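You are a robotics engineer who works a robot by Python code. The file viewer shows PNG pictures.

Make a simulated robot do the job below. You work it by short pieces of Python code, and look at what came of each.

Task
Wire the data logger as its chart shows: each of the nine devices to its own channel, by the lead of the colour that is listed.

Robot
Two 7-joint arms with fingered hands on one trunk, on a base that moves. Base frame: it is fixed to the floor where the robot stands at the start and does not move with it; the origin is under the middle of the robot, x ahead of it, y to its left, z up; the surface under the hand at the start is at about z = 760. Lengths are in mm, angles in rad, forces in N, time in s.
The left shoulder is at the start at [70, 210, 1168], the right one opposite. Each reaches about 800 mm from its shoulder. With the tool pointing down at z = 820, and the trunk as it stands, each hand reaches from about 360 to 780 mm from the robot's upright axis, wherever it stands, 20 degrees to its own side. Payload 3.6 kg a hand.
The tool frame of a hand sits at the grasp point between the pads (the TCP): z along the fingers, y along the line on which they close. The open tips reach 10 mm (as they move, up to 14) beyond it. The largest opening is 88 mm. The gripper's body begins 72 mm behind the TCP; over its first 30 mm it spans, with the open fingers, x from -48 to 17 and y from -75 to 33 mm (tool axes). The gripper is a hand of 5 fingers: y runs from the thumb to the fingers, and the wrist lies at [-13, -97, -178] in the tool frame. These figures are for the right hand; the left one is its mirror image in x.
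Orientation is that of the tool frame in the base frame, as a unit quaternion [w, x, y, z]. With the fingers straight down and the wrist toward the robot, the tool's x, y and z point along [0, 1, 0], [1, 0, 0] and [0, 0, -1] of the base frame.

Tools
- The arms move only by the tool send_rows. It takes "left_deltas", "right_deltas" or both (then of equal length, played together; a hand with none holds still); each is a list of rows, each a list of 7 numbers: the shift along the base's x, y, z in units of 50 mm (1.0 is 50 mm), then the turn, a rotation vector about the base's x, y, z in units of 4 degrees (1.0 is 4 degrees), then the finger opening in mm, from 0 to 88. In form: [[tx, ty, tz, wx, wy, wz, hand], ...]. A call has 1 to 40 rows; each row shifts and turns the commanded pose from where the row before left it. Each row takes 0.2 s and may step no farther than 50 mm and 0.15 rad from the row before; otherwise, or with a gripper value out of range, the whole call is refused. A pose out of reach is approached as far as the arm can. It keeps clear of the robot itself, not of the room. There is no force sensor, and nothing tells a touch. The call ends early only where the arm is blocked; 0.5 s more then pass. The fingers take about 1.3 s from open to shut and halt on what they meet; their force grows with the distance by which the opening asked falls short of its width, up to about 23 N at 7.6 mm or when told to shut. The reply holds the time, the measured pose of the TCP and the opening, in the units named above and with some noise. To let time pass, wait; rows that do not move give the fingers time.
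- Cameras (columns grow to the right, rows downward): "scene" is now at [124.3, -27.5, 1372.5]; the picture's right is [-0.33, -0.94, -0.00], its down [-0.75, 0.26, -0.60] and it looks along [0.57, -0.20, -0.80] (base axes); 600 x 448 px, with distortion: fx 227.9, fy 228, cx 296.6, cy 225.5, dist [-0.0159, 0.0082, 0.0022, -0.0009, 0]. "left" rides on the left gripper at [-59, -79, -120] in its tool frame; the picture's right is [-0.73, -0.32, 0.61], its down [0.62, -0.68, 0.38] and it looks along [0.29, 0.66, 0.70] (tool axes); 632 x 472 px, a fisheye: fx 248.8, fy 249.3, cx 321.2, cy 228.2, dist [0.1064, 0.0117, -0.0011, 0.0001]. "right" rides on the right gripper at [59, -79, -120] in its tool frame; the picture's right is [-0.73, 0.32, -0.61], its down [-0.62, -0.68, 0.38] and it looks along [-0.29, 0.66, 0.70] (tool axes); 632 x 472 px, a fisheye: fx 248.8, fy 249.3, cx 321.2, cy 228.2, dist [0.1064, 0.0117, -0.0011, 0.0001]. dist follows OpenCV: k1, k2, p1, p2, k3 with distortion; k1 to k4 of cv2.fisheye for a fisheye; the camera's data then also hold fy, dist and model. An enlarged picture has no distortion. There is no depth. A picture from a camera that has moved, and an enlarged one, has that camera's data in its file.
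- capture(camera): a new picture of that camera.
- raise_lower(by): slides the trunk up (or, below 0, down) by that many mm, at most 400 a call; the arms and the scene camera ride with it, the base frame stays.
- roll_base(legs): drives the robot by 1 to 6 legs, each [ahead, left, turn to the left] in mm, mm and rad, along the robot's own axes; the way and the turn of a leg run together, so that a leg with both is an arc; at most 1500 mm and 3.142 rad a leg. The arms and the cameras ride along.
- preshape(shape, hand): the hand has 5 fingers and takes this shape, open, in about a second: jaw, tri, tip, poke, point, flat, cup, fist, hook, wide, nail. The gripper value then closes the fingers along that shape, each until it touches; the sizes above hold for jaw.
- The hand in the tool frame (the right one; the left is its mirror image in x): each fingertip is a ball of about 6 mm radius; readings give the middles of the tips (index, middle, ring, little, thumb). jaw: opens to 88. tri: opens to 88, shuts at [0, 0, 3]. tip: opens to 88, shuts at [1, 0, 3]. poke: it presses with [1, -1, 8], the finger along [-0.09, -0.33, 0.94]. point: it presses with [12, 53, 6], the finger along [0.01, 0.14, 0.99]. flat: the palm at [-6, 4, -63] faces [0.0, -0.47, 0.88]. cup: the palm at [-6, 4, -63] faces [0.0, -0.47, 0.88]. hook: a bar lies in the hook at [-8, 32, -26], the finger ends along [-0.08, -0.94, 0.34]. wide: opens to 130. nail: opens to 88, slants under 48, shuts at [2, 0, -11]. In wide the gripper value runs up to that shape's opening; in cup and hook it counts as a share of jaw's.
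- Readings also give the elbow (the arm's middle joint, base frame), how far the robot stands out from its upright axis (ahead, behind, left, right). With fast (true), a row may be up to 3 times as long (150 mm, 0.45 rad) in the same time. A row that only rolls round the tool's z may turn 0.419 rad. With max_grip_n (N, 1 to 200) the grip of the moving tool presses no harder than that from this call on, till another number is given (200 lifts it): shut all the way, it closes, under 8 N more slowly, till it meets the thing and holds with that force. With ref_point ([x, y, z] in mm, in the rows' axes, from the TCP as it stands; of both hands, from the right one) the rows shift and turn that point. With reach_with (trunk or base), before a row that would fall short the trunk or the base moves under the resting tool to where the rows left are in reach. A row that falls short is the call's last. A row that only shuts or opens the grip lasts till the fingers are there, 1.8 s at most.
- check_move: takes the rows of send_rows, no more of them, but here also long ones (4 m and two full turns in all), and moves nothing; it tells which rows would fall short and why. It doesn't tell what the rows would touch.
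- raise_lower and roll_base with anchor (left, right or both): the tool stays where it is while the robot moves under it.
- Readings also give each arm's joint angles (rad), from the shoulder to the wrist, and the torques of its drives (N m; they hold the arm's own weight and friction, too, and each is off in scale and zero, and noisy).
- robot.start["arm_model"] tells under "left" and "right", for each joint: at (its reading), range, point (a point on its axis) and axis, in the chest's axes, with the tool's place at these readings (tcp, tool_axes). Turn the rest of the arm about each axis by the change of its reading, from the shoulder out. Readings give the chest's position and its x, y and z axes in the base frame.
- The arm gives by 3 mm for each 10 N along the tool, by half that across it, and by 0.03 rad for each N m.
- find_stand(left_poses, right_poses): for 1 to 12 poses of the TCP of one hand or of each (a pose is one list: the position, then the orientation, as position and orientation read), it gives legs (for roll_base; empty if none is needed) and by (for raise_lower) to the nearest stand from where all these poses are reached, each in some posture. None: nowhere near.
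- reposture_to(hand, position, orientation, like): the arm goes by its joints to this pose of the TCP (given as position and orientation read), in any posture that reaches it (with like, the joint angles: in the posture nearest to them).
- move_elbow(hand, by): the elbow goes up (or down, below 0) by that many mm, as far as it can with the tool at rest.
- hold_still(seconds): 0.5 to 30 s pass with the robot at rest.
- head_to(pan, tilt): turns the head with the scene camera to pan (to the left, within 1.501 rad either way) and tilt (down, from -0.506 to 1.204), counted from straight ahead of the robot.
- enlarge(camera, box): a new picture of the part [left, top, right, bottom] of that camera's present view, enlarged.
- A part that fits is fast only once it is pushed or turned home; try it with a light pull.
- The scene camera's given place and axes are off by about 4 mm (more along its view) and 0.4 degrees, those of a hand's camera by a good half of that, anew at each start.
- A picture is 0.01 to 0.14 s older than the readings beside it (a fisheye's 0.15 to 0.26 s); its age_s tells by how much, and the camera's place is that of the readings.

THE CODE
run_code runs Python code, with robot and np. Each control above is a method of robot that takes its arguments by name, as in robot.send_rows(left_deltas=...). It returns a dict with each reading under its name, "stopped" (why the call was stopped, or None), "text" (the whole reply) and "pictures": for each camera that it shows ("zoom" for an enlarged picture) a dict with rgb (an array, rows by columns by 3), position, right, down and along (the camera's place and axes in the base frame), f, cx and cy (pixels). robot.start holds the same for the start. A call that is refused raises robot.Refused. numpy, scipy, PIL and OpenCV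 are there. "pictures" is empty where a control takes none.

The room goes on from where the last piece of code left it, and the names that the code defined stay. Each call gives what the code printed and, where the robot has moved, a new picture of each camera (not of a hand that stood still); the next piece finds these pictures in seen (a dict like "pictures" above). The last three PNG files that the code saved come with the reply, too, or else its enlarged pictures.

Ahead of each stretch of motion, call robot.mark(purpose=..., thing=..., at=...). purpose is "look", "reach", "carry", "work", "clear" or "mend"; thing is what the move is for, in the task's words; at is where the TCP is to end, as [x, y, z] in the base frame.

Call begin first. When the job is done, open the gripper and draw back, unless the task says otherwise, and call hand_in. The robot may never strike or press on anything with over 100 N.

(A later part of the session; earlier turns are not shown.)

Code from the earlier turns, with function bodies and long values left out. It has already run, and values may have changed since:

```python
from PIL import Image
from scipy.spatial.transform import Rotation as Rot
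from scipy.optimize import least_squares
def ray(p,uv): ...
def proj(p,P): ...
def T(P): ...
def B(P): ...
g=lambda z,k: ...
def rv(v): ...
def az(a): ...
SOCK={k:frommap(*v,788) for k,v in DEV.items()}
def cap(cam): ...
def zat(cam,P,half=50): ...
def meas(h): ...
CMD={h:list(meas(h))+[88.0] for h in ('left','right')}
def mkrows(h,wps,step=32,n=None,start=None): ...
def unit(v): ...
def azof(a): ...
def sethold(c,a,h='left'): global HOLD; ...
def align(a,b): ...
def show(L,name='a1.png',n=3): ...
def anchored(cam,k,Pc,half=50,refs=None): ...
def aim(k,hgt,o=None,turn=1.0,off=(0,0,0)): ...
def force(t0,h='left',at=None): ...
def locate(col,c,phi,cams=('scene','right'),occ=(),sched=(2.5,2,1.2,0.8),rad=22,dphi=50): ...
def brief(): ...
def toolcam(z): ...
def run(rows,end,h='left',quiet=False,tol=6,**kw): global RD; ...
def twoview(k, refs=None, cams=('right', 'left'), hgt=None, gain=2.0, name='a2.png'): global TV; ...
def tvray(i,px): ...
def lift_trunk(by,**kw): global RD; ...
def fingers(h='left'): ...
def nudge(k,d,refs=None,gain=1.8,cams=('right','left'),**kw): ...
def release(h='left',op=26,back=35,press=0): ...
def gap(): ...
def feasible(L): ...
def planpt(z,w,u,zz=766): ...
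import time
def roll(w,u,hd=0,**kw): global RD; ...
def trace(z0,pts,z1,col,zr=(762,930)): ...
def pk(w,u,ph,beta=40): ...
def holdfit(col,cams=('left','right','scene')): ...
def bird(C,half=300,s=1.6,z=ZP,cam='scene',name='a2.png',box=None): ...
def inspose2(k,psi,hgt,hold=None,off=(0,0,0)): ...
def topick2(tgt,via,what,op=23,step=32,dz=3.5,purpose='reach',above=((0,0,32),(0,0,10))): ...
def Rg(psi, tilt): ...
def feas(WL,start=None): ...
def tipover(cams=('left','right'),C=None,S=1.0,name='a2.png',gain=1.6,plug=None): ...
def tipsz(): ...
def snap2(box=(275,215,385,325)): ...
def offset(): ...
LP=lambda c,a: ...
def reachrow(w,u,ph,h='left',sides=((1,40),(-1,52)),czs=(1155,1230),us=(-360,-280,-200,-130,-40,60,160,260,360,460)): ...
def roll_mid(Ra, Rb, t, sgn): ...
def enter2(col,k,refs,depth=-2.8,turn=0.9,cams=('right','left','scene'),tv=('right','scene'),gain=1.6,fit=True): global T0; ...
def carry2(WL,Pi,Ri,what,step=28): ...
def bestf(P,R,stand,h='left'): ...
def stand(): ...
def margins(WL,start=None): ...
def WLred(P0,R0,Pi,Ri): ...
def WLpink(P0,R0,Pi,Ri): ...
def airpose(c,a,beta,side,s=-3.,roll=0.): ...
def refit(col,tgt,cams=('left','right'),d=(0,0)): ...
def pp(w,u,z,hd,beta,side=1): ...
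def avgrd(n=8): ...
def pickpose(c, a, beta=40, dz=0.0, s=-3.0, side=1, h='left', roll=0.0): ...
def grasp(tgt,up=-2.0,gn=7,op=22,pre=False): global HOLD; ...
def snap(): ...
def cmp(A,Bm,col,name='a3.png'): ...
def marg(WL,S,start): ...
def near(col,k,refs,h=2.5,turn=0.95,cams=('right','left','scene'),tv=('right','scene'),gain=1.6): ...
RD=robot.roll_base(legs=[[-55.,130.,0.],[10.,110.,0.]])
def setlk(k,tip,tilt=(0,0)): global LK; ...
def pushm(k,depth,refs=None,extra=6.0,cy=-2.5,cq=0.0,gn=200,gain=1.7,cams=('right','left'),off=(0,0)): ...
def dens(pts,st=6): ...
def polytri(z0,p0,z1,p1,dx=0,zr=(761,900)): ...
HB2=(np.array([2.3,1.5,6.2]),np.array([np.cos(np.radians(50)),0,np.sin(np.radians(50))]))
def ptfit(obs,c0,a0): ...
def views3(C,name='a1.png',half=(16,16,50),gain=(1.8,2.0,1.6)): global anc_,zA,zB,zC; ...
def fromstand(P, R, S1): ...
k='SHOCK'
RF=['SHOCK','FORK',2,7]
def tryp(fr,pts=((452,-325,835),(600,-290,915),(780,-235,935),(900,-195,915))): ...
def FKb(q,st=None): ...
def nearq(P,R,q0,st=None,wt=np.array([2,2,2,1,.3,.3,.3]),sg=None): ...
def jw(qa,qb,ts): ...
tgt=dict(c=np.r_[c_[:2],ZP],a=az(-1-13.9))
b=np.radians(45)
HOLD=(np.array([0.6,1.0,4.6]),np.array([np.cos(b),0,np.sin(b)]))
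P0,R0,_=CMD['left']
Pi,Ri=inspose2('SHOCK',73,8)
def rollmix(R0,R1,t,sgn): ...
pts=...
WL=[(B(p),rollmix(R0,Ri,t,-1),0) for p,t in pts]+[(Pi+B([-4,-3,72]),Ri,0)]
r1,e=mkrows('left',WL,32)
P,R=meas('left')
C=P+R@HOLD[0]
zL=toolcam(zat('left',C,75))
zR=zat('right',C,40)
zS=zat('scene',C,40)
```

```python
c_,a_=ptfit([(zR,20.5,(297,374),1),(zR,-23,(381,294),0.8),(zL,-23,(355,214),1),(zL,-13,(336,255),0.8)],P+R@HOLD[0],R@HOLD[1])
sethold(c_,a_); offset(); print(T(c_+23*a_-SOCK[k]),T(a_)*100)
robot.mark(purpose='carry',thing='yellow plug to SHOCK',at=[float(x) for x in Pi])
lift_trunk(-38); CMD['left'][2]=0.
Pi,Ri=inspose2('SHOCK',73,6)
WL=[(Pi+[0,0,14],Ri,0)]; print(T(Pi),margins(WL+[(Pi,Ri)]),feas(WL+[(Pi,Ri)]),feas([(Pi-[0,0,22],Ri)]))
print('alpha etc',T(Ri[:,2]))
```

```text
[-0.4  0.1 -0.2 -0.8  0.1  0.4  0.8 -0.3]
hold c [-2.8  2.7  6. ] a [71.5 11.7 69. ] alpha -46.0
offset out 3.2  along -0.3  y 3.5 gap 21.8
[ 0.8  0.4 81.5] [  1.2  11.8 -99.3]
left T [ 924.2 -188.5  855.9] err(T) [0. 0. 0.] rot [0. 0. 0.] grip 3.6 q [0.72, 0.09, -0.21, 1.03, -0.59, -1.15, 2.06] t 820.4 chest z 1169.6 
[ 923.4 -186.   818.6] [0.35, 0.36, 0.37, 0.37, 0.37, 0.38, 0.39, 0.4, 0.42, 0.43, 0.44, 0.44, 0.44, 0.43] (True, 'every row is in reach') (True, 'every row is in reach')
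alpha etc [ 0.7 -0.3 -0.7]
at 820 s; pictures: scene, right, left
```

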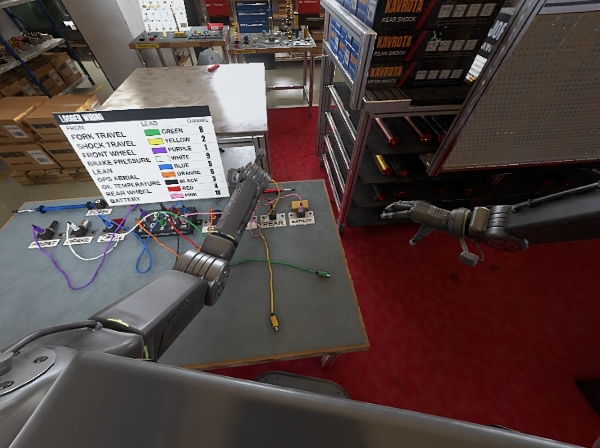

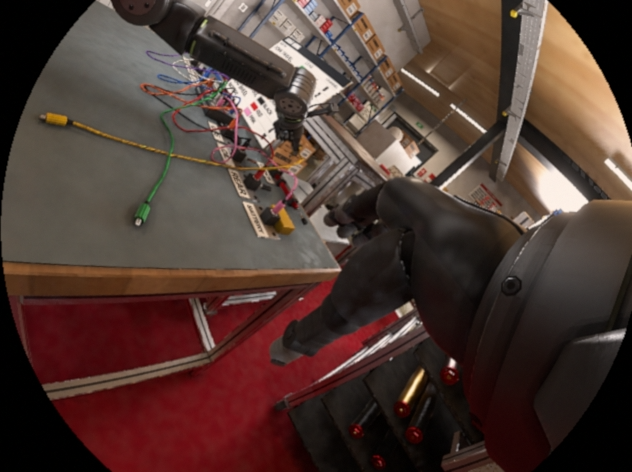

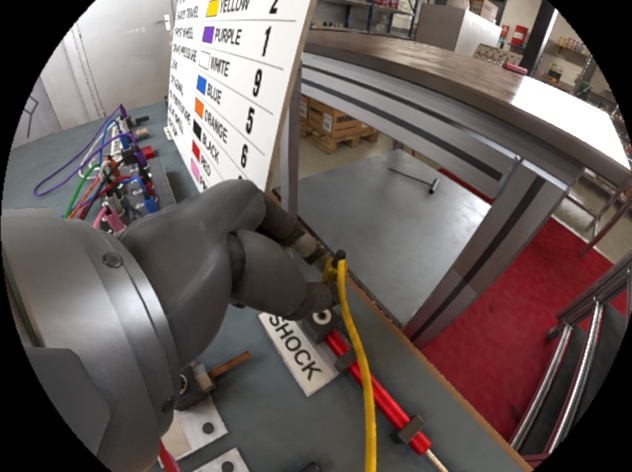

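```python
P,R=meas('left'); C=P+R@HOLD[0]
for cam in ('left','right'): cap(cam)
zB,b2=anchored('right',k,C-[0,0,22],half=30,refs=RF); zC,b3=anchored('left',k,C-[0,0,18],half=55,refs=RF); print(b2,b3)
show([g(zB,2.2),g(zC,1.6)],'a1.png')
twoview(k,RF,cams=('right',),gain=2.2)
```

```text
None ('SHOCK', array([ 0.8, -0.5,  0.2]), np.float64(7.622682129151312))
right None
at 820 s; pictures: a1.png, a2.png
```

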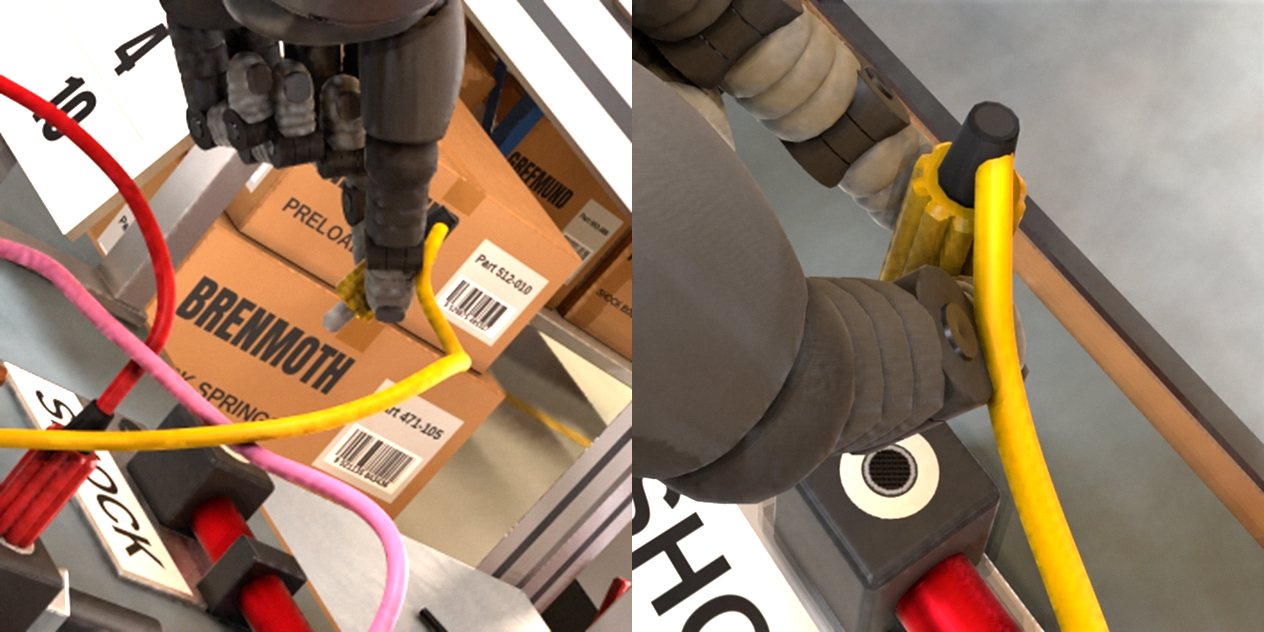

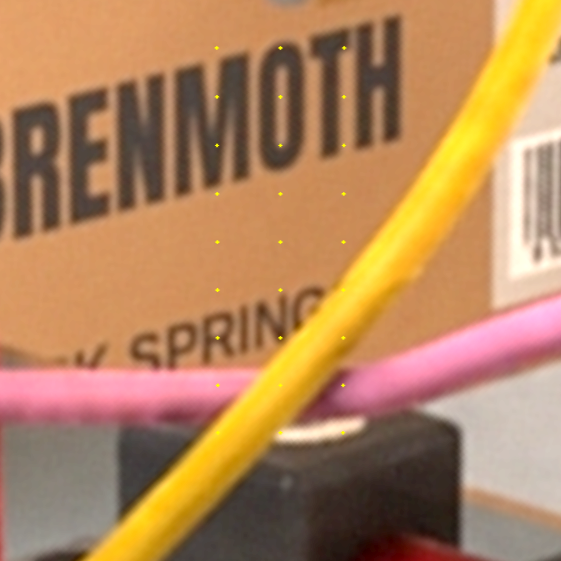

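```python
zB2=dict(zB); zB2['position']=zB['position']+B([-0.35,-0.15,-0.95])
for zz in (zB,zB2):
    c_,a_=ptfit([(zz,20.5,(333,322),1),(zz,13,(354,302),0.7),(zz,-23,(447,213),0.8),(zC,-23,(363,120),1),(zC,-13,(338,185),1)],P+R@HOLD[0],R@HOLD[1])
    print(T(c_+23*a_-SOCK[k]),T(a_)*100)
print(proj(zB2,SOCK[k]))
```

```text
[-0.  -0.  -0.4  0.2 -0.2 -0.5 -0.   0.6  0.6 -0.6]
[-2.  -2.9 45.4] [ -1.4   9.5 -99.5]
[-0.1 -0.  -0.4  0.2 -0.1 -0.4 -0.1  0.5  0.5 -0.6]
[-1.9 -2.7 44.3] [ -2.7   8.6 -99.6]
[225.6 442.2]
at 820 s; pictures: none, as the robot has not moved
```

```python
setlk(k,(-1.9,-2.7,44.3),(-2.5,8.6)); T0=RD['left_joint torques']
Pn,Rn=aim(k,5.0,turn=0.85)
WL=[(Pn+[0,0,12],Rn,0),(Pn,Rn,0)]
assert feas(WL)[0]
rows,end=mkrows('left',WL,8); n=len(rows)
PR,RR_,gR=CMD['right']; rr,endR=mkrows('right',[(PR+[0,0,50],RR_,gR)],n=n); assert len(rr)==n
robot.mark(purpose='carry',thing='yellow plug to SHOCK',at=[float(x) for x in Pn])
RD=robot.send_rows(left_deltas=rows,right_deltas=rr); CMD['left']=list(end); CMD['right']=list(endR); brief(); print(RD['stopped'],force(T0)[0],gap()); time.sleep(0.4)
P,R=meas('left'); C=P+R@HOLD[0]
for cam in ('left','right'): cap(cam)
zB,b2=anchored('right',k,C-[0,0,8],half=16,refs=RF); zC,b3=anchored('left',k,C-[0,0,5],half=55,refs=RF); print(b2,b3)
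show([g(zB,2.2),g(zC,1.6)],'a1.png')
twoview(k,RF,cams=('right','left'),gain=2.2)
```

```text
hold c [-2.3 -0.3  4.6] a [73.6  7.4 67.3] alpha -47.5
left T [ 923.8 -185.   816.3] err(T) [-1.8 -1.  -0.2] rot [-3.4 -1.  -1.4] grip 3.6 q [0.69, 0.09, -0.19, 0.95, -0.59, -1.02, 2.16] t 822.1 chest z 1165.6 
None [ 0.1  0.1 -0.8] 21.799999999999997
None None
right None left None
at 822 s; pictures: scene, right, left, a1.png, a2.png
```

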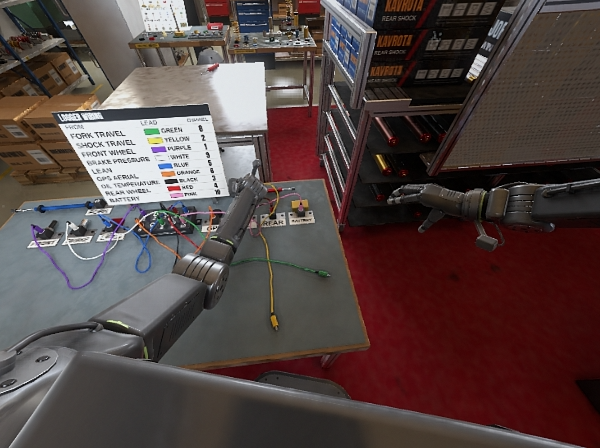

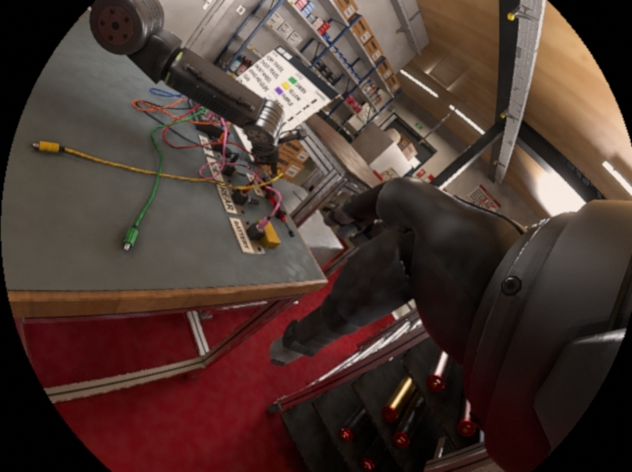

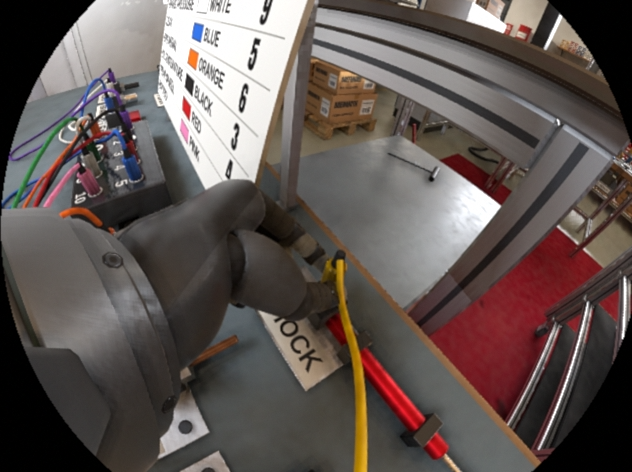

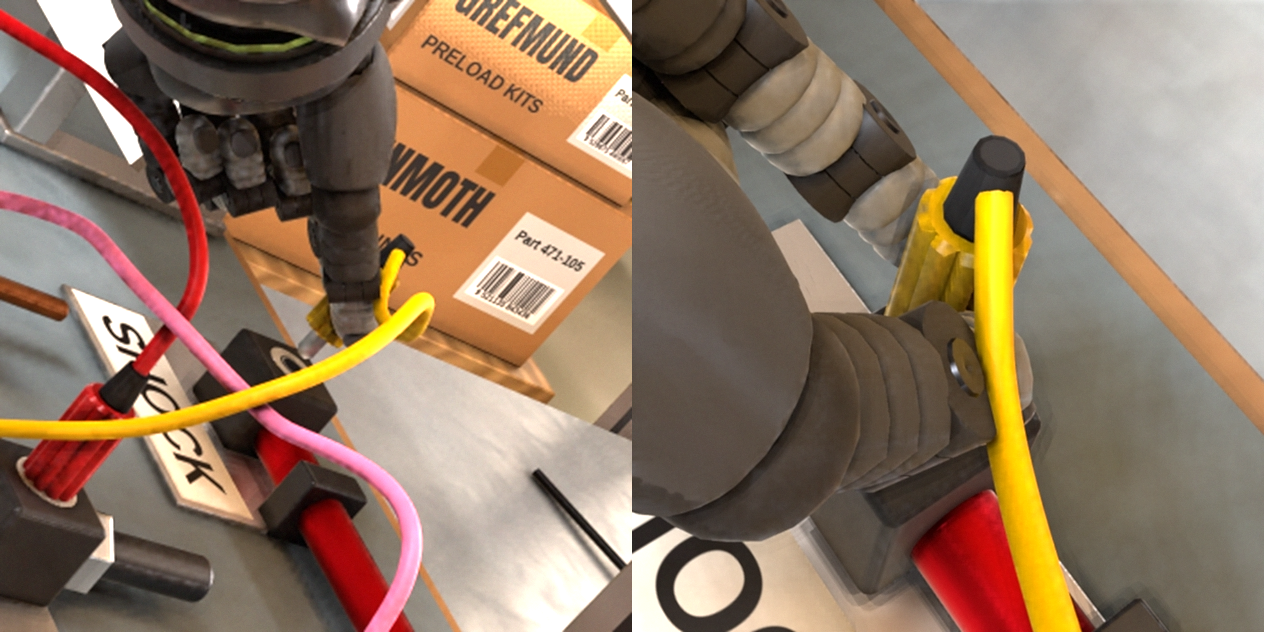

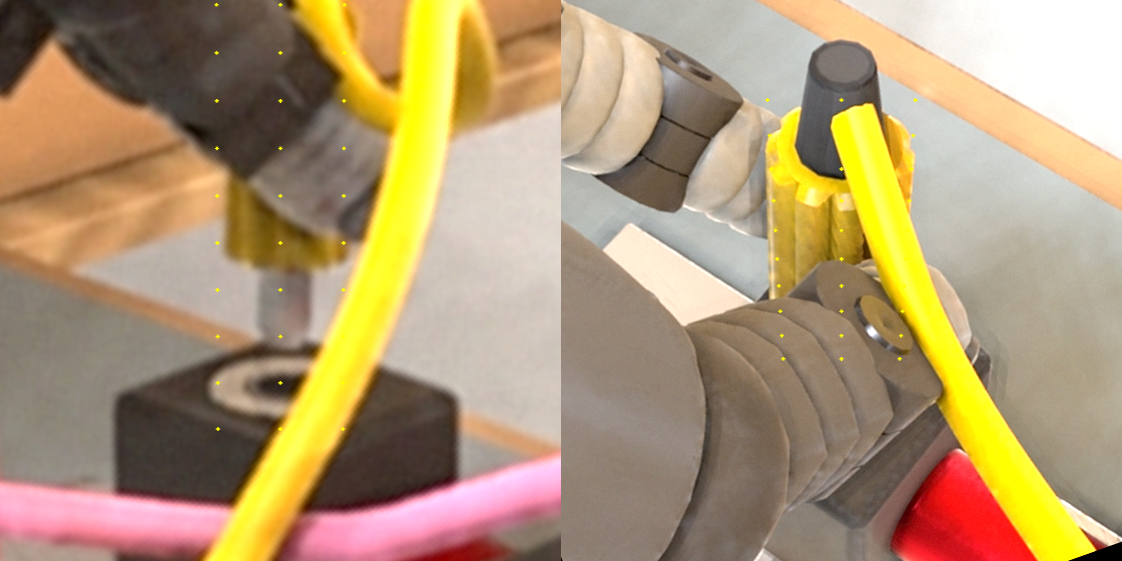

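```python
def shiftto(z,X,uv_ray):
    d=unit(uv_ray); e=X-z['position']; e=e-(e@d)*d; z2=dict(z); z2['position']=z['position']+e; return z2,T(e)
zt,uvr=tvray(0,(286,385)); ztA,e=shiftto(zt,SOCK[k],ray(zt,uvr)); print('right shift',e)
zBA=dict(zB); zBA['position']=zB['position']+B(e); print(proj(zBA,SOCK[k]))
for off in ([0,0,0],[0.8,-0.5,0.2]):
    zCA=dict(zC); zCA['position']=zC['position']+np.array(off)
    c_,a_=ptfit([(ztA,20.5,tvray(0,(285,326))[1],1),(ztA,13,tvray(0,(286,250))[1],1),(zBA,-23,(404,241),0.6),(zCA,-23,(367,158),1),(zCA,-13,(341,222),1)],P+R@HOLD[0],R@HOLD[1])
    print(T(c_+23*a_-SOCK[k]),T(a_)*100)
print('by kinematics',T(P+R@(HOLD[0]+23*HOLD[1])-SOCK[k]),T(R@HOLD[1])*100)
cap('scene'); z=zat('scene',SOCK[k],14); Image.fromarray(g(z,1.8)).save('a1.png')
```

```text
right shift [-1.6 -0.7 -4.1]
[292.8 366. ]
[ 0.1 -0.1 -0.3  0.2 -0.2 -0.6 -0.1  0.3  0.6 -0.3]
[-2.7 -2.5  5.4] [ -2.3  -2.3 -99.9]
[ 0.  -0.1 -0.2  0.3  0.2 -0.3 -0.2  0.3  0.4 -0.3]
[-2.8 -2.4  5.4] [ -4.6  -2.  -99.9]
by kinematics [-1.8 -1.1  4.8] [  -0.2    1.  -100. ]
at 822 s; pictures: a1.png
```

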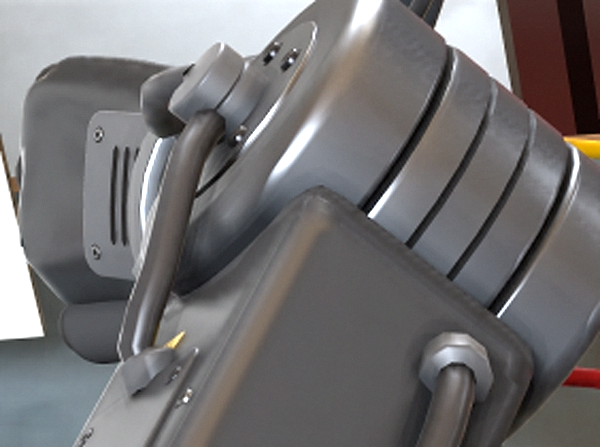

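```python
setlk(k,(-2.3,-1.9,5.2),(-2,-1))
enter2('yellow',k,RF,depth=-4.2,turn=0.4,fit=False,tv=('right','left'),gain=2.2); print(gap())
```

```text
hold c [-2.6 -0.7  4.4] a [74.4  5.  66.6] alpha -48.2
left T [ 926.  -181.3  807.9] err(T) [-1.8  0.9  0.9] rot [ 1.1 -5.3 -3.3] grip 3.2 q [0.7, 0.09, -0.2, 0.91, -0.62, -0.99, 2.2] t 824.1 chest z 1166.6 
[-0.6  0.3 -3.2] TCPz 807.9 cmd 807.0 idx 805.3 thb 807.6  [-0.8, 9.1, 4.0] [-1.5, -11.2, 3.0]
right None left None 
20.299999999999997
at 824 s; pictures: scene, left, a2.png
```

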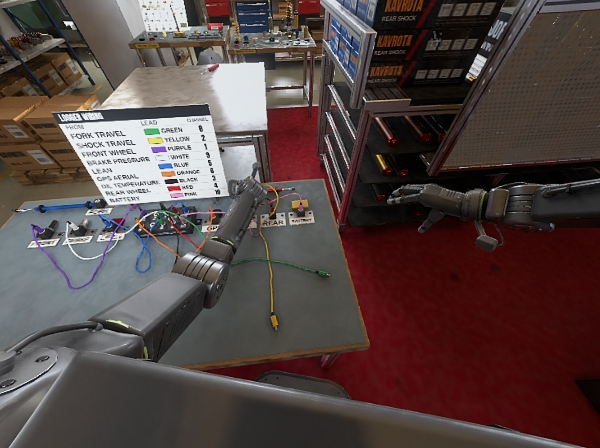

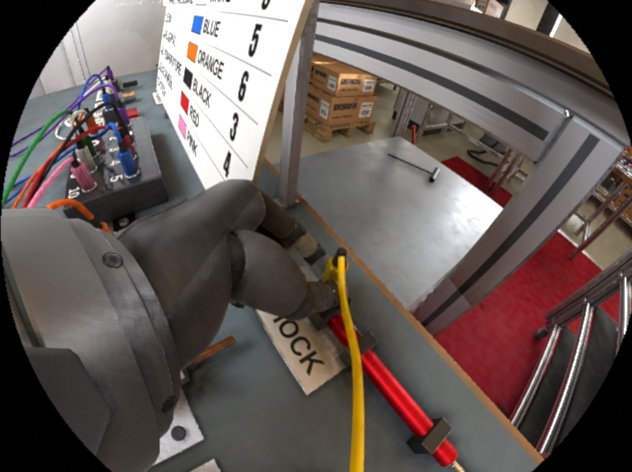

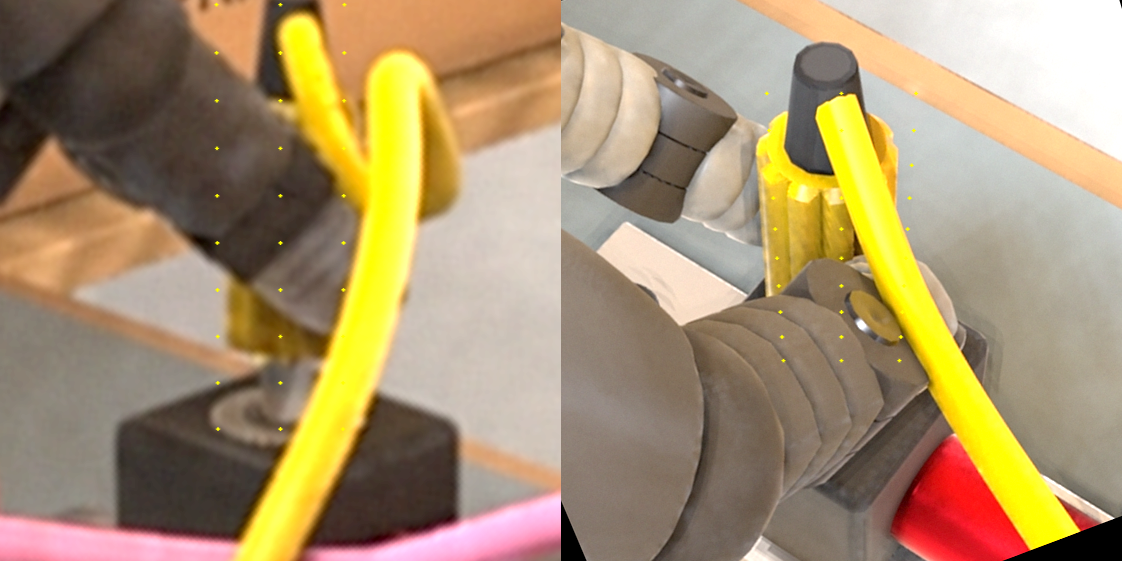

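```python
zt,uvr=tvray(0,(287,413)); ztA,e=shiftto(zt,SOCK[k],ray(zt,uvr)); print('right shift',e)
zl=tvray(1,(265,65))[0]
for off in ([0,0,0],[0.8,-0.5,0.2]):
    zCA=dict(zl); zCA['position']=zl['position']+np.array(off)
    P,R=meas('left')
    c_,a_=ptfit([(ztA,13,tvray(0,(289,340))[1],1),(ztA,-13,tvray(0,(287,102))[1],0.7),(zCA,-23,tvray(1,(265,65))[1],1),(zCA,-13,tvray(1,(266,152))[1],1)],P+R@HOLD[0],R@HOLD[1])
    print('tip',T(c_+23*a_-SOCK[k]),'centre',T(c_-SOCK[k]),'top',T(c_-23*a_-SOCK[k]),T(a_)*100)
print(T(P+R@np.array(RD['left_fingertips'][0])-SOCK[k]),T(P+R@np.array(RD['left_fingertips'][4])-SOCK[k]))
```

```text
right shift [-0.9  0.1 -1.5]
[-0.3  0.3  0.2 -0.6 -0.2  0.4  0.4 -0.3]
tip [ 0.9  0.4 -3.2] centre [ 1.9  2.  19.8] top [ 2.9  3.7 42.7] [ -4.4  -7.2 -99.6]
[-0.3  0.2  0.6 -0.4 -0.2  0.3  0.1 -0.3]
tip [ 0.6  0.5 -3.2] centre [ 2.3  2.  19.7] top [ 4.   3.6 42.6] [ -7.2  -6.7 -99.5]
[ 1.8 11.8 18.2] [-4.4 -7.4 20.5]
at 824 s; pictures: none, as the robot has not moved
```

```python
pushm(k,2.5,refs=RF,extra=5.0,cy=-1,gn=15,gain=2.2,cams=('right','left'),off=(-1.0,-0.6)); print(tipsz(),gap())
```

```text
left T [ 924.1 -182.5  799.8] err(T) [-2.3  1.2  4.9] rot [ -1.  -13.8   1.1] grip 3.2 q [0.7, 0.09, -0.2, 0.87, -0.64, -0.96, 2.23] t 826.2 chest z 1167.0 
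F [ -0.5  -2.7 -10.4] [-0.8, 9.1, 4.0] [-3.2, -9.5, 2.8]
right None left None 
TCPz 799.8 cmd 794.9 idx 797.3 thb 800.8  [-0.8, 9.1, 4.0] [-3.2, -9.5, 2.8] 18.6
at 826 s; pictures: scene, left, a2.png
```

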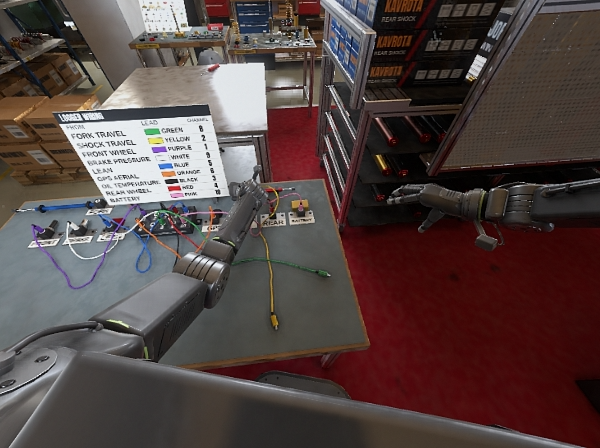

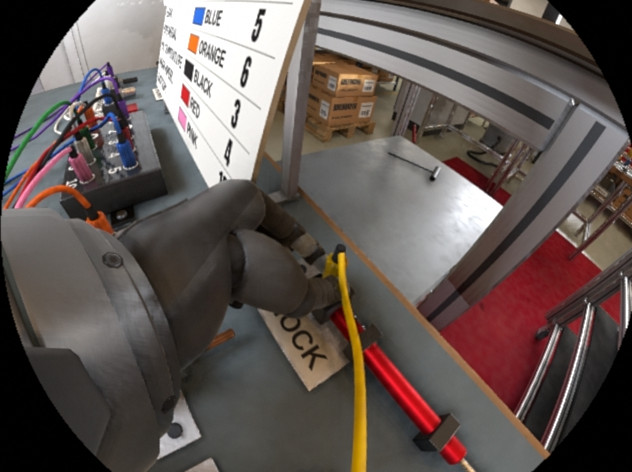

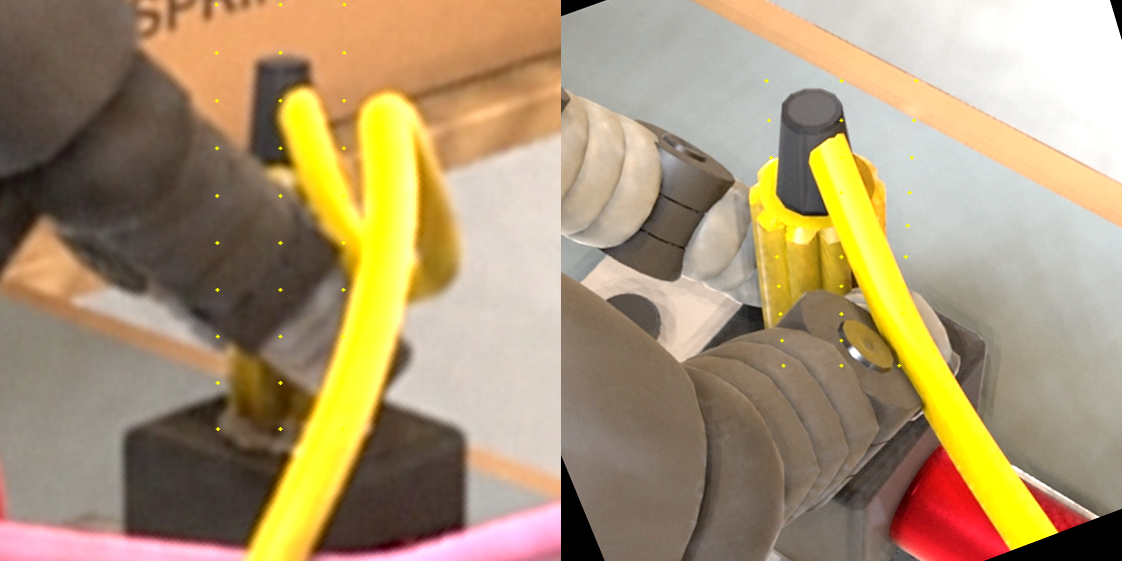

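```python
nudge(k,[0.8,-1.2,-3.2],RF,cams=('right','left'),gain=2.6,max_grip_n=16); print(tipsz(),gap())
cap('right'); z=zat('right',SOCK[k]+[0,0,10],8); Image.fromarray(g(z,2.6)).save('a1.png')
```

```text
left T [ 925.4 -183.7  798.9] err(T) [-1.8  1.3  7.2] rot [  2.3 -14.8  -1.6] grip 3.1 q [0.71, 0.08, -0.2, 0.84, -0.65, -0.95, 2.25] t 827.0 chest z 1165.4 
F [  1.7  -4.8 -13.7] [-0.8, 9.1, 4.0] [-3.2, -9.5, 2.8]
right None left None 
TCPz 798.9 cmd 791.7 idx 796.4 thb 799.9  [-0.8, 9.1, 4.0] [-3.2, -9.5, 2.8] 18.6
at 827 s; pictures: scene, a2.png, a1.png
```

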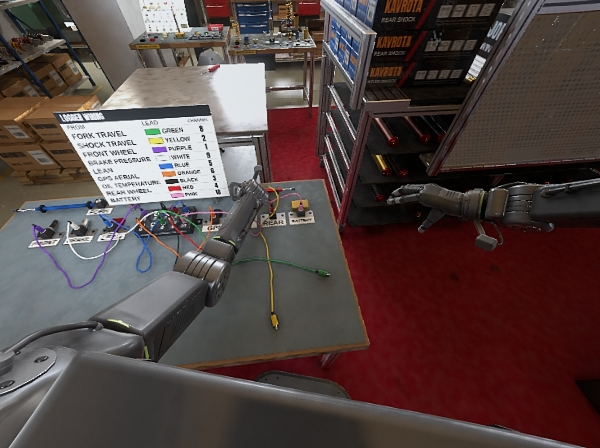

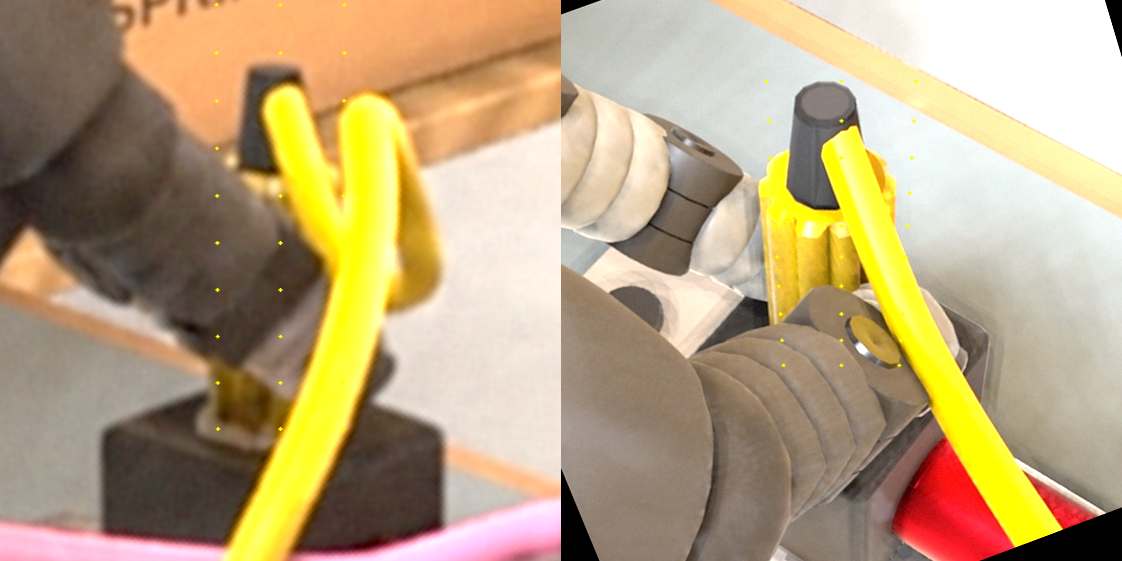

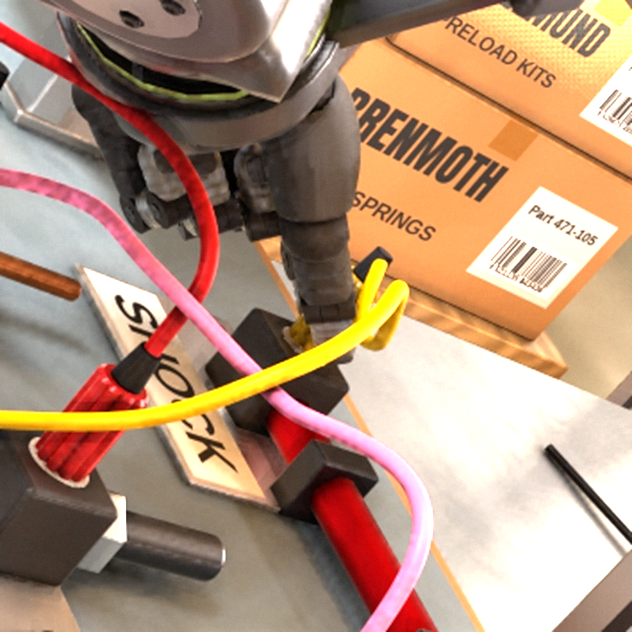

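```python
Pb,Rb=release(op=20,back=42,press=1.5)
WL=[(Pb,Rb,20),(B([850,-205,900]),rollmix(Rb,Rg(-100,35),0.08,1),22)]
print(T(Pb),margins(WL),feas(WL)); assert feas(WL)[0]
rows,e=mkrows('left',WL,24); run(rows,e); time.sleep(0.4)
twoview(k,RF,cams=('right','left'),gain=2.2)
tg=locate('green',B([555,-415,0]),-98-13.9,cams=('scene','right'))
```

```text
F [  1.5  -4.7 -16.6]
[ 896.3 -173.1  828.7] [0.46, 0.43, 0.41, 0.4, 0.37, 0.36, 0.32, 0.31, 0.28, 0.25, 0.24, 0.22, 0.21, 0.2] (True, 'every row is in reach')
left T [ 847.2 -205.   899.1] err(T) [-2.8  0.  -0.9] rot [-5.1 -4.7  2.8] grip 23.4 q [0.48, 0.21, -0.34, 1.6, -0.53, -1.34, 1.9] t 830.9 chest z 1167.2 
right None left None 
green [ 564.9 -411.7  766.2] phi(table) -112.7 64 1.0
at 831 s; pictures: scene, left, a2.png, a1.png
```

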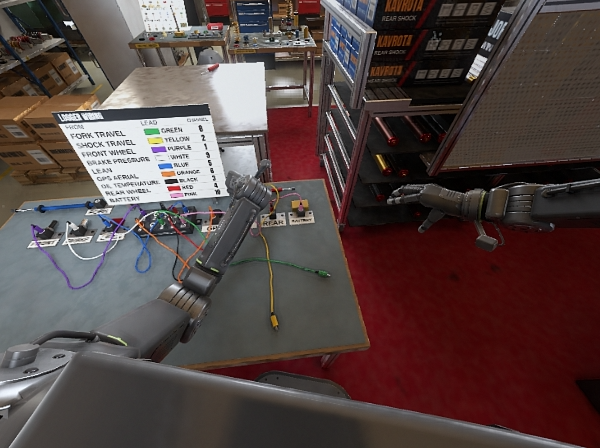

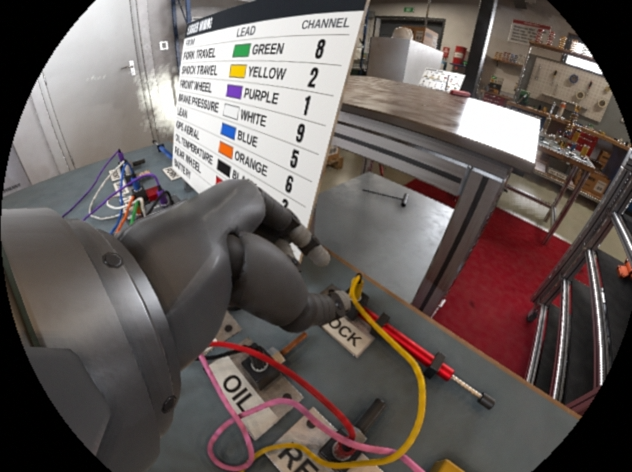

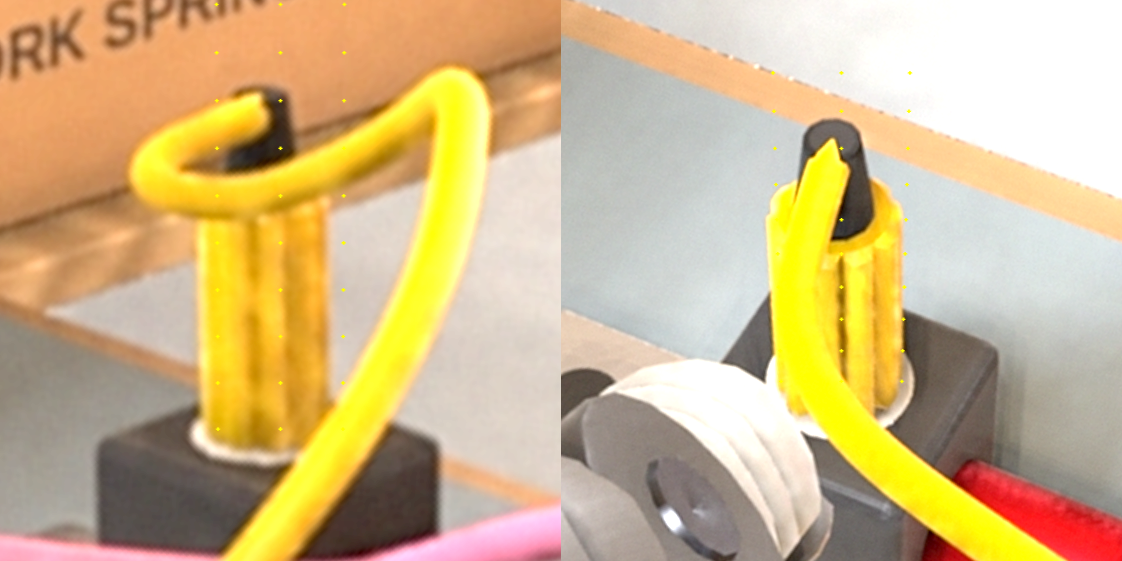

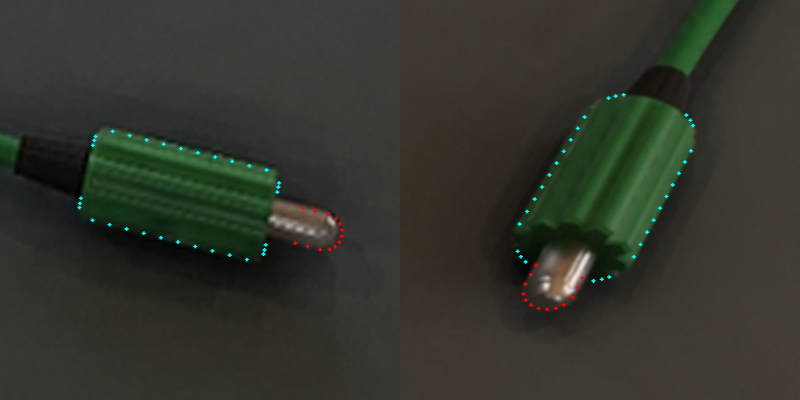

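```python
st=stand(); print(st)
for s_ in (st,st[:3]+(1204,),st[:3]+(1280,),(149,-282,-25,1167),(149,-282,-30,1167),(149,-200,-30,1167),(175,-180,-30,1167),(175,-150,-40,1167)):
    out=[]
    for beta in (50,45,40):
        for dh in (0,8):
            m,q=bestf(*pp(565,-412,765,-112.7+dh,beta,-1),s_); out.append(round(m,2))
    m,q=bestf(*pp(565,-412,765,-112.7+5,47,-1),s_)
    print(np.round(s_).tolist(),out,None if q is None else np.round(q,2).tolist(),'A',round(bestf(*pp(565,-412,765,-112.7,35,1),s_)[0],2))
for s_ in ((175,150,0,1167),(175,200,0,1167),(175,250,0,1167),(175,100,0,1167),(175,50,0,1167),(175,200,-14.6,1167),(175,300,-14.6,1167),(175,100,15,1167)):
    print(s_,[(psi,round(bestf(*inspose2('FORK',psi,-9.6,hold=HB2),s_)[0],2)) for psi in (0,15,30,45,60,75)])
```

```text
(np.float64(148.92562773616592), np.float64(-282.084309034354), np.float64(-14.576002418001915), 1167.2)
[149.0, -282.0, -15.0, 1167.0] [0.06, 0.22, 0.1, 0.25, 0.13, 0.26] [1.39, 0.14, -2.34, 0.99, -0.15, 1.23, -0.17] A 0.64
[149.0, -282.0, -15.0, 1204.0] [-0.01, 0.17, 0.04, 0.21, 0.08, 0.23] [1.29, 0.07, -2.4, 0.81, -0.1, 1.28, -0.25] A 0.75
[149.0, -282.0, -15.0, 1280.0] [-9, -9, -9, -9, -9, -9] None A 0.9
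[149, -282, -25, 1167] [0.22, 0.35, 0.25, 0.37, 0.26, 0.38] [1.4, 0.46, -2.25, 1.25, -0.26, 1.09, -0.12] A 0.5
[149, -282, -30, 1167] [0.27, 0.39, 0.29, 0.41, 0.3, 0.41] [1.38, 0.61, -2.21, 1.35, -0.33, 1.05, -0.09] A 0.45
[149, -200, -30, 1167] [0.22, 0.37, 0.23, 0.38, 0.25, 0.38] [1.36, 0.36, -2.2, 1.1, -0.23, 1.09, -0.06] A 0.6
[175, -180, -30, 1167] [0.29, 0.44, 0.3, 0.44, 0.31, 0.43] [1.33, 0.34, -2.13, 1.16, -0.29, 1.02, 0.02] A 0.52
[175, -150, -40, 1167] [0.38, 0.52, 0.39, 0.52, 0.39, 0.5] [1.31, 0.53, -2.07, 1.27, -0.34, 0.94, 0.06] A 0.45
(175, 150, 0, 1167) [(0, -9), (15, -9), (30, 0.31), (45, 0.47), (60, 0.46), (75, 0.26)]
(175, 200, 0, 1167) [(0, -9), (15, -9), (30, 0.34), (45, 0.46), (60, 0.4), (75, 0.07)]
(175, 250, 0, 1167) [(0, -9), (15, -9), (30, 0.32), (45, 0.39), (60, 0.26), (75, -9)]
(175, 100, 0, 1167) [(0, -9), (15, -9), (30, 0.18), (45, 0.43), (60, 0.46), (75, 0.33)]
(175, 50, 0, 1167) [(0, -9), (15, -9), (30, -9), (45, 0.33), (60, 0.41), (75, 0.32)]
(175, 200, -14.6, 1167) [(0, 0.24), (15, 0.63), (30, 0.81), (45, 0.69), (60, 0.44), (75, 0.38)]
(175, 300, -14.6, 1167) [(0, 0.36), (15, 0.65), (30, 0.77), (45, 0.57), (60, 0.41), (75, 0.31)]
(175, 100, 15, 1167) [(0, -9), (15, -9), (30, -9), (45, -9), (60, -9), (75, -9)]
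at 831 s; pictures: none, as the robot has not moved
```

```python
tgt=dict(c=tg['c'],a=az(-112.7+7-13.9)); PK=dict(beta=47,side=-1,s=-3.0,roll=0.)
Pp,Rp=pickpose(tgt['c'],tgt['a'],dz=4.0,**PK)
q0=np.array(RD['left_joint angles']); Ph=Pp+B([6,20,60]); m,qb=bestf(Ph,Rp,stand()); print(m,np.round(qb,2).tolist(),q0)
for t in np.linspace(0,1,11):
    P,R=FKb(q0+(qb-q0)*t); print(round(t,2),T(P),'psi %.0f'%(azof(R[:,1])+13.9),'z',T(R[:,2]).round(2).tolist(),'cam',T(P+R@np.array([-59,-79,-120.])),'wrist',T(P+R@np.array([13,-97,-178.])))
```

```text
0.23250854910886032 [1.56, 0.3, -2.29, 1.26, -0.19, 1.18, -0.07] [ 0.5  0.2 -0.3  1.6 -0.5 -1.3  1.9]
0.0 [ 842.6 -198.5  898.8] psi 64 z [0.69, -0.24, -0.68] cam [ 759.5 -262.8 1013.2] wrist [ 669.9 -237.6  998.3]
0.1 [ 853.1 -306.8  945.6] psi 40 z [0.67, -0.39, -0.63] cam [ 730.1 -349.  1030.5] wrist [ 662.2 -286.4 1012. ]
0.2 [ 833.  -406.9  979.9] psi 14 z [0.63, -0.49, -0.6] cam [ 686.2 -413.5 1030.2] wrist [ 650.3 -327.1 1018.9]
0.3 [ 790.5 -490.   995.8] psi -21 z [0.59, -0.56, -0.58] cam [ 640.8 -452.4 1013. ] wrist [ 637.4 -358.5 1018.6]
0.4 [ 736.  -549.8  991.3] psi -67 z [0.55, -0.63, -0.55] cam [ 604.8 -467.   983.7] wrist [ 626.6 -379.8 1011.9]
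0.5 [ 680.1 -582.5  968.8] psi -105 z [0.49, -0.69, -0.53] cam [ 584.9 -461.4  949.3] wrist [ 620.8 -390.8 1000.3]
0.6 [ 631.3 -587.3  933.9] psi -130 z [0.4, -0.75, -0.53] cam [ 582.6 -440.9  916.3] wrist [ 621.8 -391.3  986.2]
0.7 [ 595.3 -565.7  894.4] psi -149 z [0.28, -0.79, -0.54] cam [ 595.8 -410.5  889.8] wrist [ 630.6 -381.5  972.4]
0.8 [ 574.6 -521.3  859.2] psi -165 z [0.13, -0.8, -0.59] cam [ 620.2 -373.5  872.5] wrist [ 647.3 -361.9  962. ]
0.9 [ 568.2 -459.6  836.2] psi 179 z [-0.03, -0.77, -0.64] cam [ 651.  -331.5  865.8] wrist [ 670.8 -333.3  957.8]
1.0 [ 572.8 -387.   831.5] psi 164 z [-0.2, -0.7, -0.68] cam [ 683.4 -285.2  870.2] wrist [ 699.  -296.5  962.4]
at 831 s; pictures: none, as the robot has not moved
```

```python
def jsweep(q0,qb,Pmid,n=14,w6=None):
    # joint sweep whose shoulder and elbow are bent so that the TCP follows Pmid(t)
    out=[]; d=np.zeros(3)
    for t in np.linspace(0,1,n+1)[1:]:
        q=q0+(qb-q0)*t
        def f(x):
            qq=q.copy(); qq[[0,1,3]]+=x; return np.r_[FKb(qq)[0]-Pmid(t),x*20]
        d=least_squares(f,d).x; q[[0,1,3]]+=d; P,R=FKb(q); out.append((P,R,q))
    return out
Pa=FKb(q0)[0]; Pb_=FKb(qb)[0]; Pc_=B([740,-380,990])
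Pm=lambda t:(1-t)**2*Pa+2*t*(1-t)*Pc_+t*t*Pb_
J=jsweep(q0,qb,Pm)
for P,R,q in J: print(T(P),'psi %.0f'%(azof(R[:,1])+13.9),'z',T(R[:,2]).round(2).tolist(),'cam',T(P+R@np.array([-59,-79,-120.])),np.round(q,2).tolist())
WL=[(P,R,22) for P,R,q in J[:-1]]+[(Ph,Rp,22),(Pp+B([2,6,26]),Rp,22),(Pp+[0,0,10],Rp,22),(Pp,Rp,22)]
print(feas(WL)); r1,e=mkrows('left',WL[:-1],42); print(len(r1),robot.check_move(left_deltas=r1[:40])['text'][:500]); print(T(meas('right')[0]))
```

```text
[ 828.1 -223.8  910.4] psi 46 z [0.69, -0.29, -0.66] cam [ 714.2 -282.2  998.4] [0.42, 0.36, -0.48, 1.72, -0.51, -1.16, 1.75]
[ 812.8 -247.3  919.5] psi 25 z [0.68, -0.31, -0.66] cam [ 676.1 -289.   980.2] [0.43, 0.52, -0.62, 1.8, -0.48, -0.98, 1.61]
[ 796.7 -269.   926.1] psi -1 z [0.67, -0.33, -0.67] cam [ 646.7 -285.1  963.1] [0.48, 0.66, -0.76, 1.85, -0.46, -0.8, 1.47]
[ 779.8 -288.8  930.2] psi -29 z [0.67, -0.34, -0.66] cam [ 626.3 -274.4  949.3] [0.57, 0.78, -0.9, 1.87, -0.43, -0.62, 1.33]
[ 762.1 -306.8  931.7] psi -56 z [0.66, -0.37, -0.65] cam [ 614.  -260.7  938.8] [0.68, 0.85, -1.04, 1.88, -0.41, -0.44, 1.19]
[ 743.8 -323.   930.7] psi -77 z [0.65, -0.41, -0.63] cam [ 608.5 -246.7  930.7] [0.8, 0.9, -1.18, 1.87, -0.39, -0.26, 1.05]
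[ 724.8 -337.4  927.1] psi -95 z [0.63, -0.47, -0.62] cam [ 608.9 -234.   923.9] [0.93, 0.92, -1.32, 1.84, -0.36, -0.08, 0.91]
[ 705.1 -350.   921. ] psi -110 z [0.59, -0.54, -0.6] cam [ 614.1 -224.1  917.8] [1.05, 0.91, -1.45, 1.81, -0.34, 0.1, 0.77]
[ 684.7 -360.7  912.4] psi -124 z [0.53, -0.62, -0.59] cam [ 623.3 -218.1  911.8] [1.17, 0.89, -1.59, 1.75, -0.31, 0.28, 0.63]
[ 663.6 -369.7  901.2] psi -137 z [0.43, -0.69, -0.58] cam [ 635.5 -217.   905.7] [1.28, 0.83, -1.73, 1.69, -0.29, 0.46, 0.49]
[ 641.9 -376.8  887.5] psi -151 z [0.31, -0.75, -0.59] cam [ 649.6 -222.1  899.1] [1.38, 0.75, -1.87, 1.61, -0.26, 0.64, 0.35]
[ 619.5 -382.1  871.3] psi -165 z [0.16, -0.78, -0.61] cam [ 663.9 -234.7  891.8] [1.47, 0.63, -2.01, 1.51, -0.24, 0.82, 0.21]
[ 596.5 -385.5  852.7] psi 180 z [-0.01, -0.77, -0.64] cam [ 676.3 -255.7  882.9] [1.53, 0.48, -2.15, 1.4, -0.21, 1.0, 0.07]
[ 572.8 -387.   831.5] psi 164 z [-0.2, -0.7, -0.68] cam [ 683.4 -285.2  870.2] [1.56, 0.3, -2.29, 1.26, -0.19, 1.18, -0.07]
(True, 'every row is in reach')
34 every row is in reach
left fingertips at the last pose, as now bent (base frame): [[435.0, -524.0, 779.0], [466.0, -511.0, 814.0], [466.0, -516.0, 829.0], [465.0, -519.0, 839.0], [466.0, -541.0, 780.0]]
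[ 593.8 -597.1  970.6]
at 831 s; pictures: scene
```

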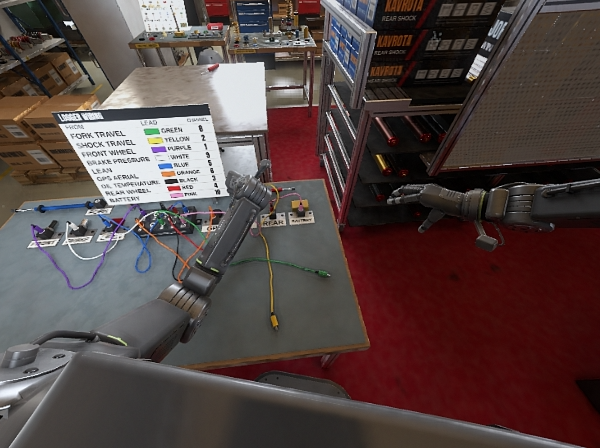

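```python
robot.mark(purpose='reach',thing='green plug',at=[float(x) for x in Pp])
r2,e=mkrows('left',[(Pp,Rp,22)],5,start=e); run(r1+r2,e,max_grip_n=7); time.sleep(0.4)
t2=refit('green',tg,cams=('left','right','scene'))
tipover(cams=('left','right'),plug=(t2['c'],t2['a']))
```

```text
left T [ 565.7 -406.4  771. ] err(T) [-1.   0.6 -0.6] rot [ 4.  -3.6  1.4] grip 23.4 q [1.14, 0.34, -1.74, 1.11, -0.77, 1.29, 0.16] t 838.4 chest z 1167.0 
[ 565.8 -410.7  764.8] phi -109.9 70 0.93
index along -0.6 across -18.9 up 4.4; thumb along -3.7 across 16.6 up 5.5
at 838 s; pictures: scene, left, a1.png, a2.png
```

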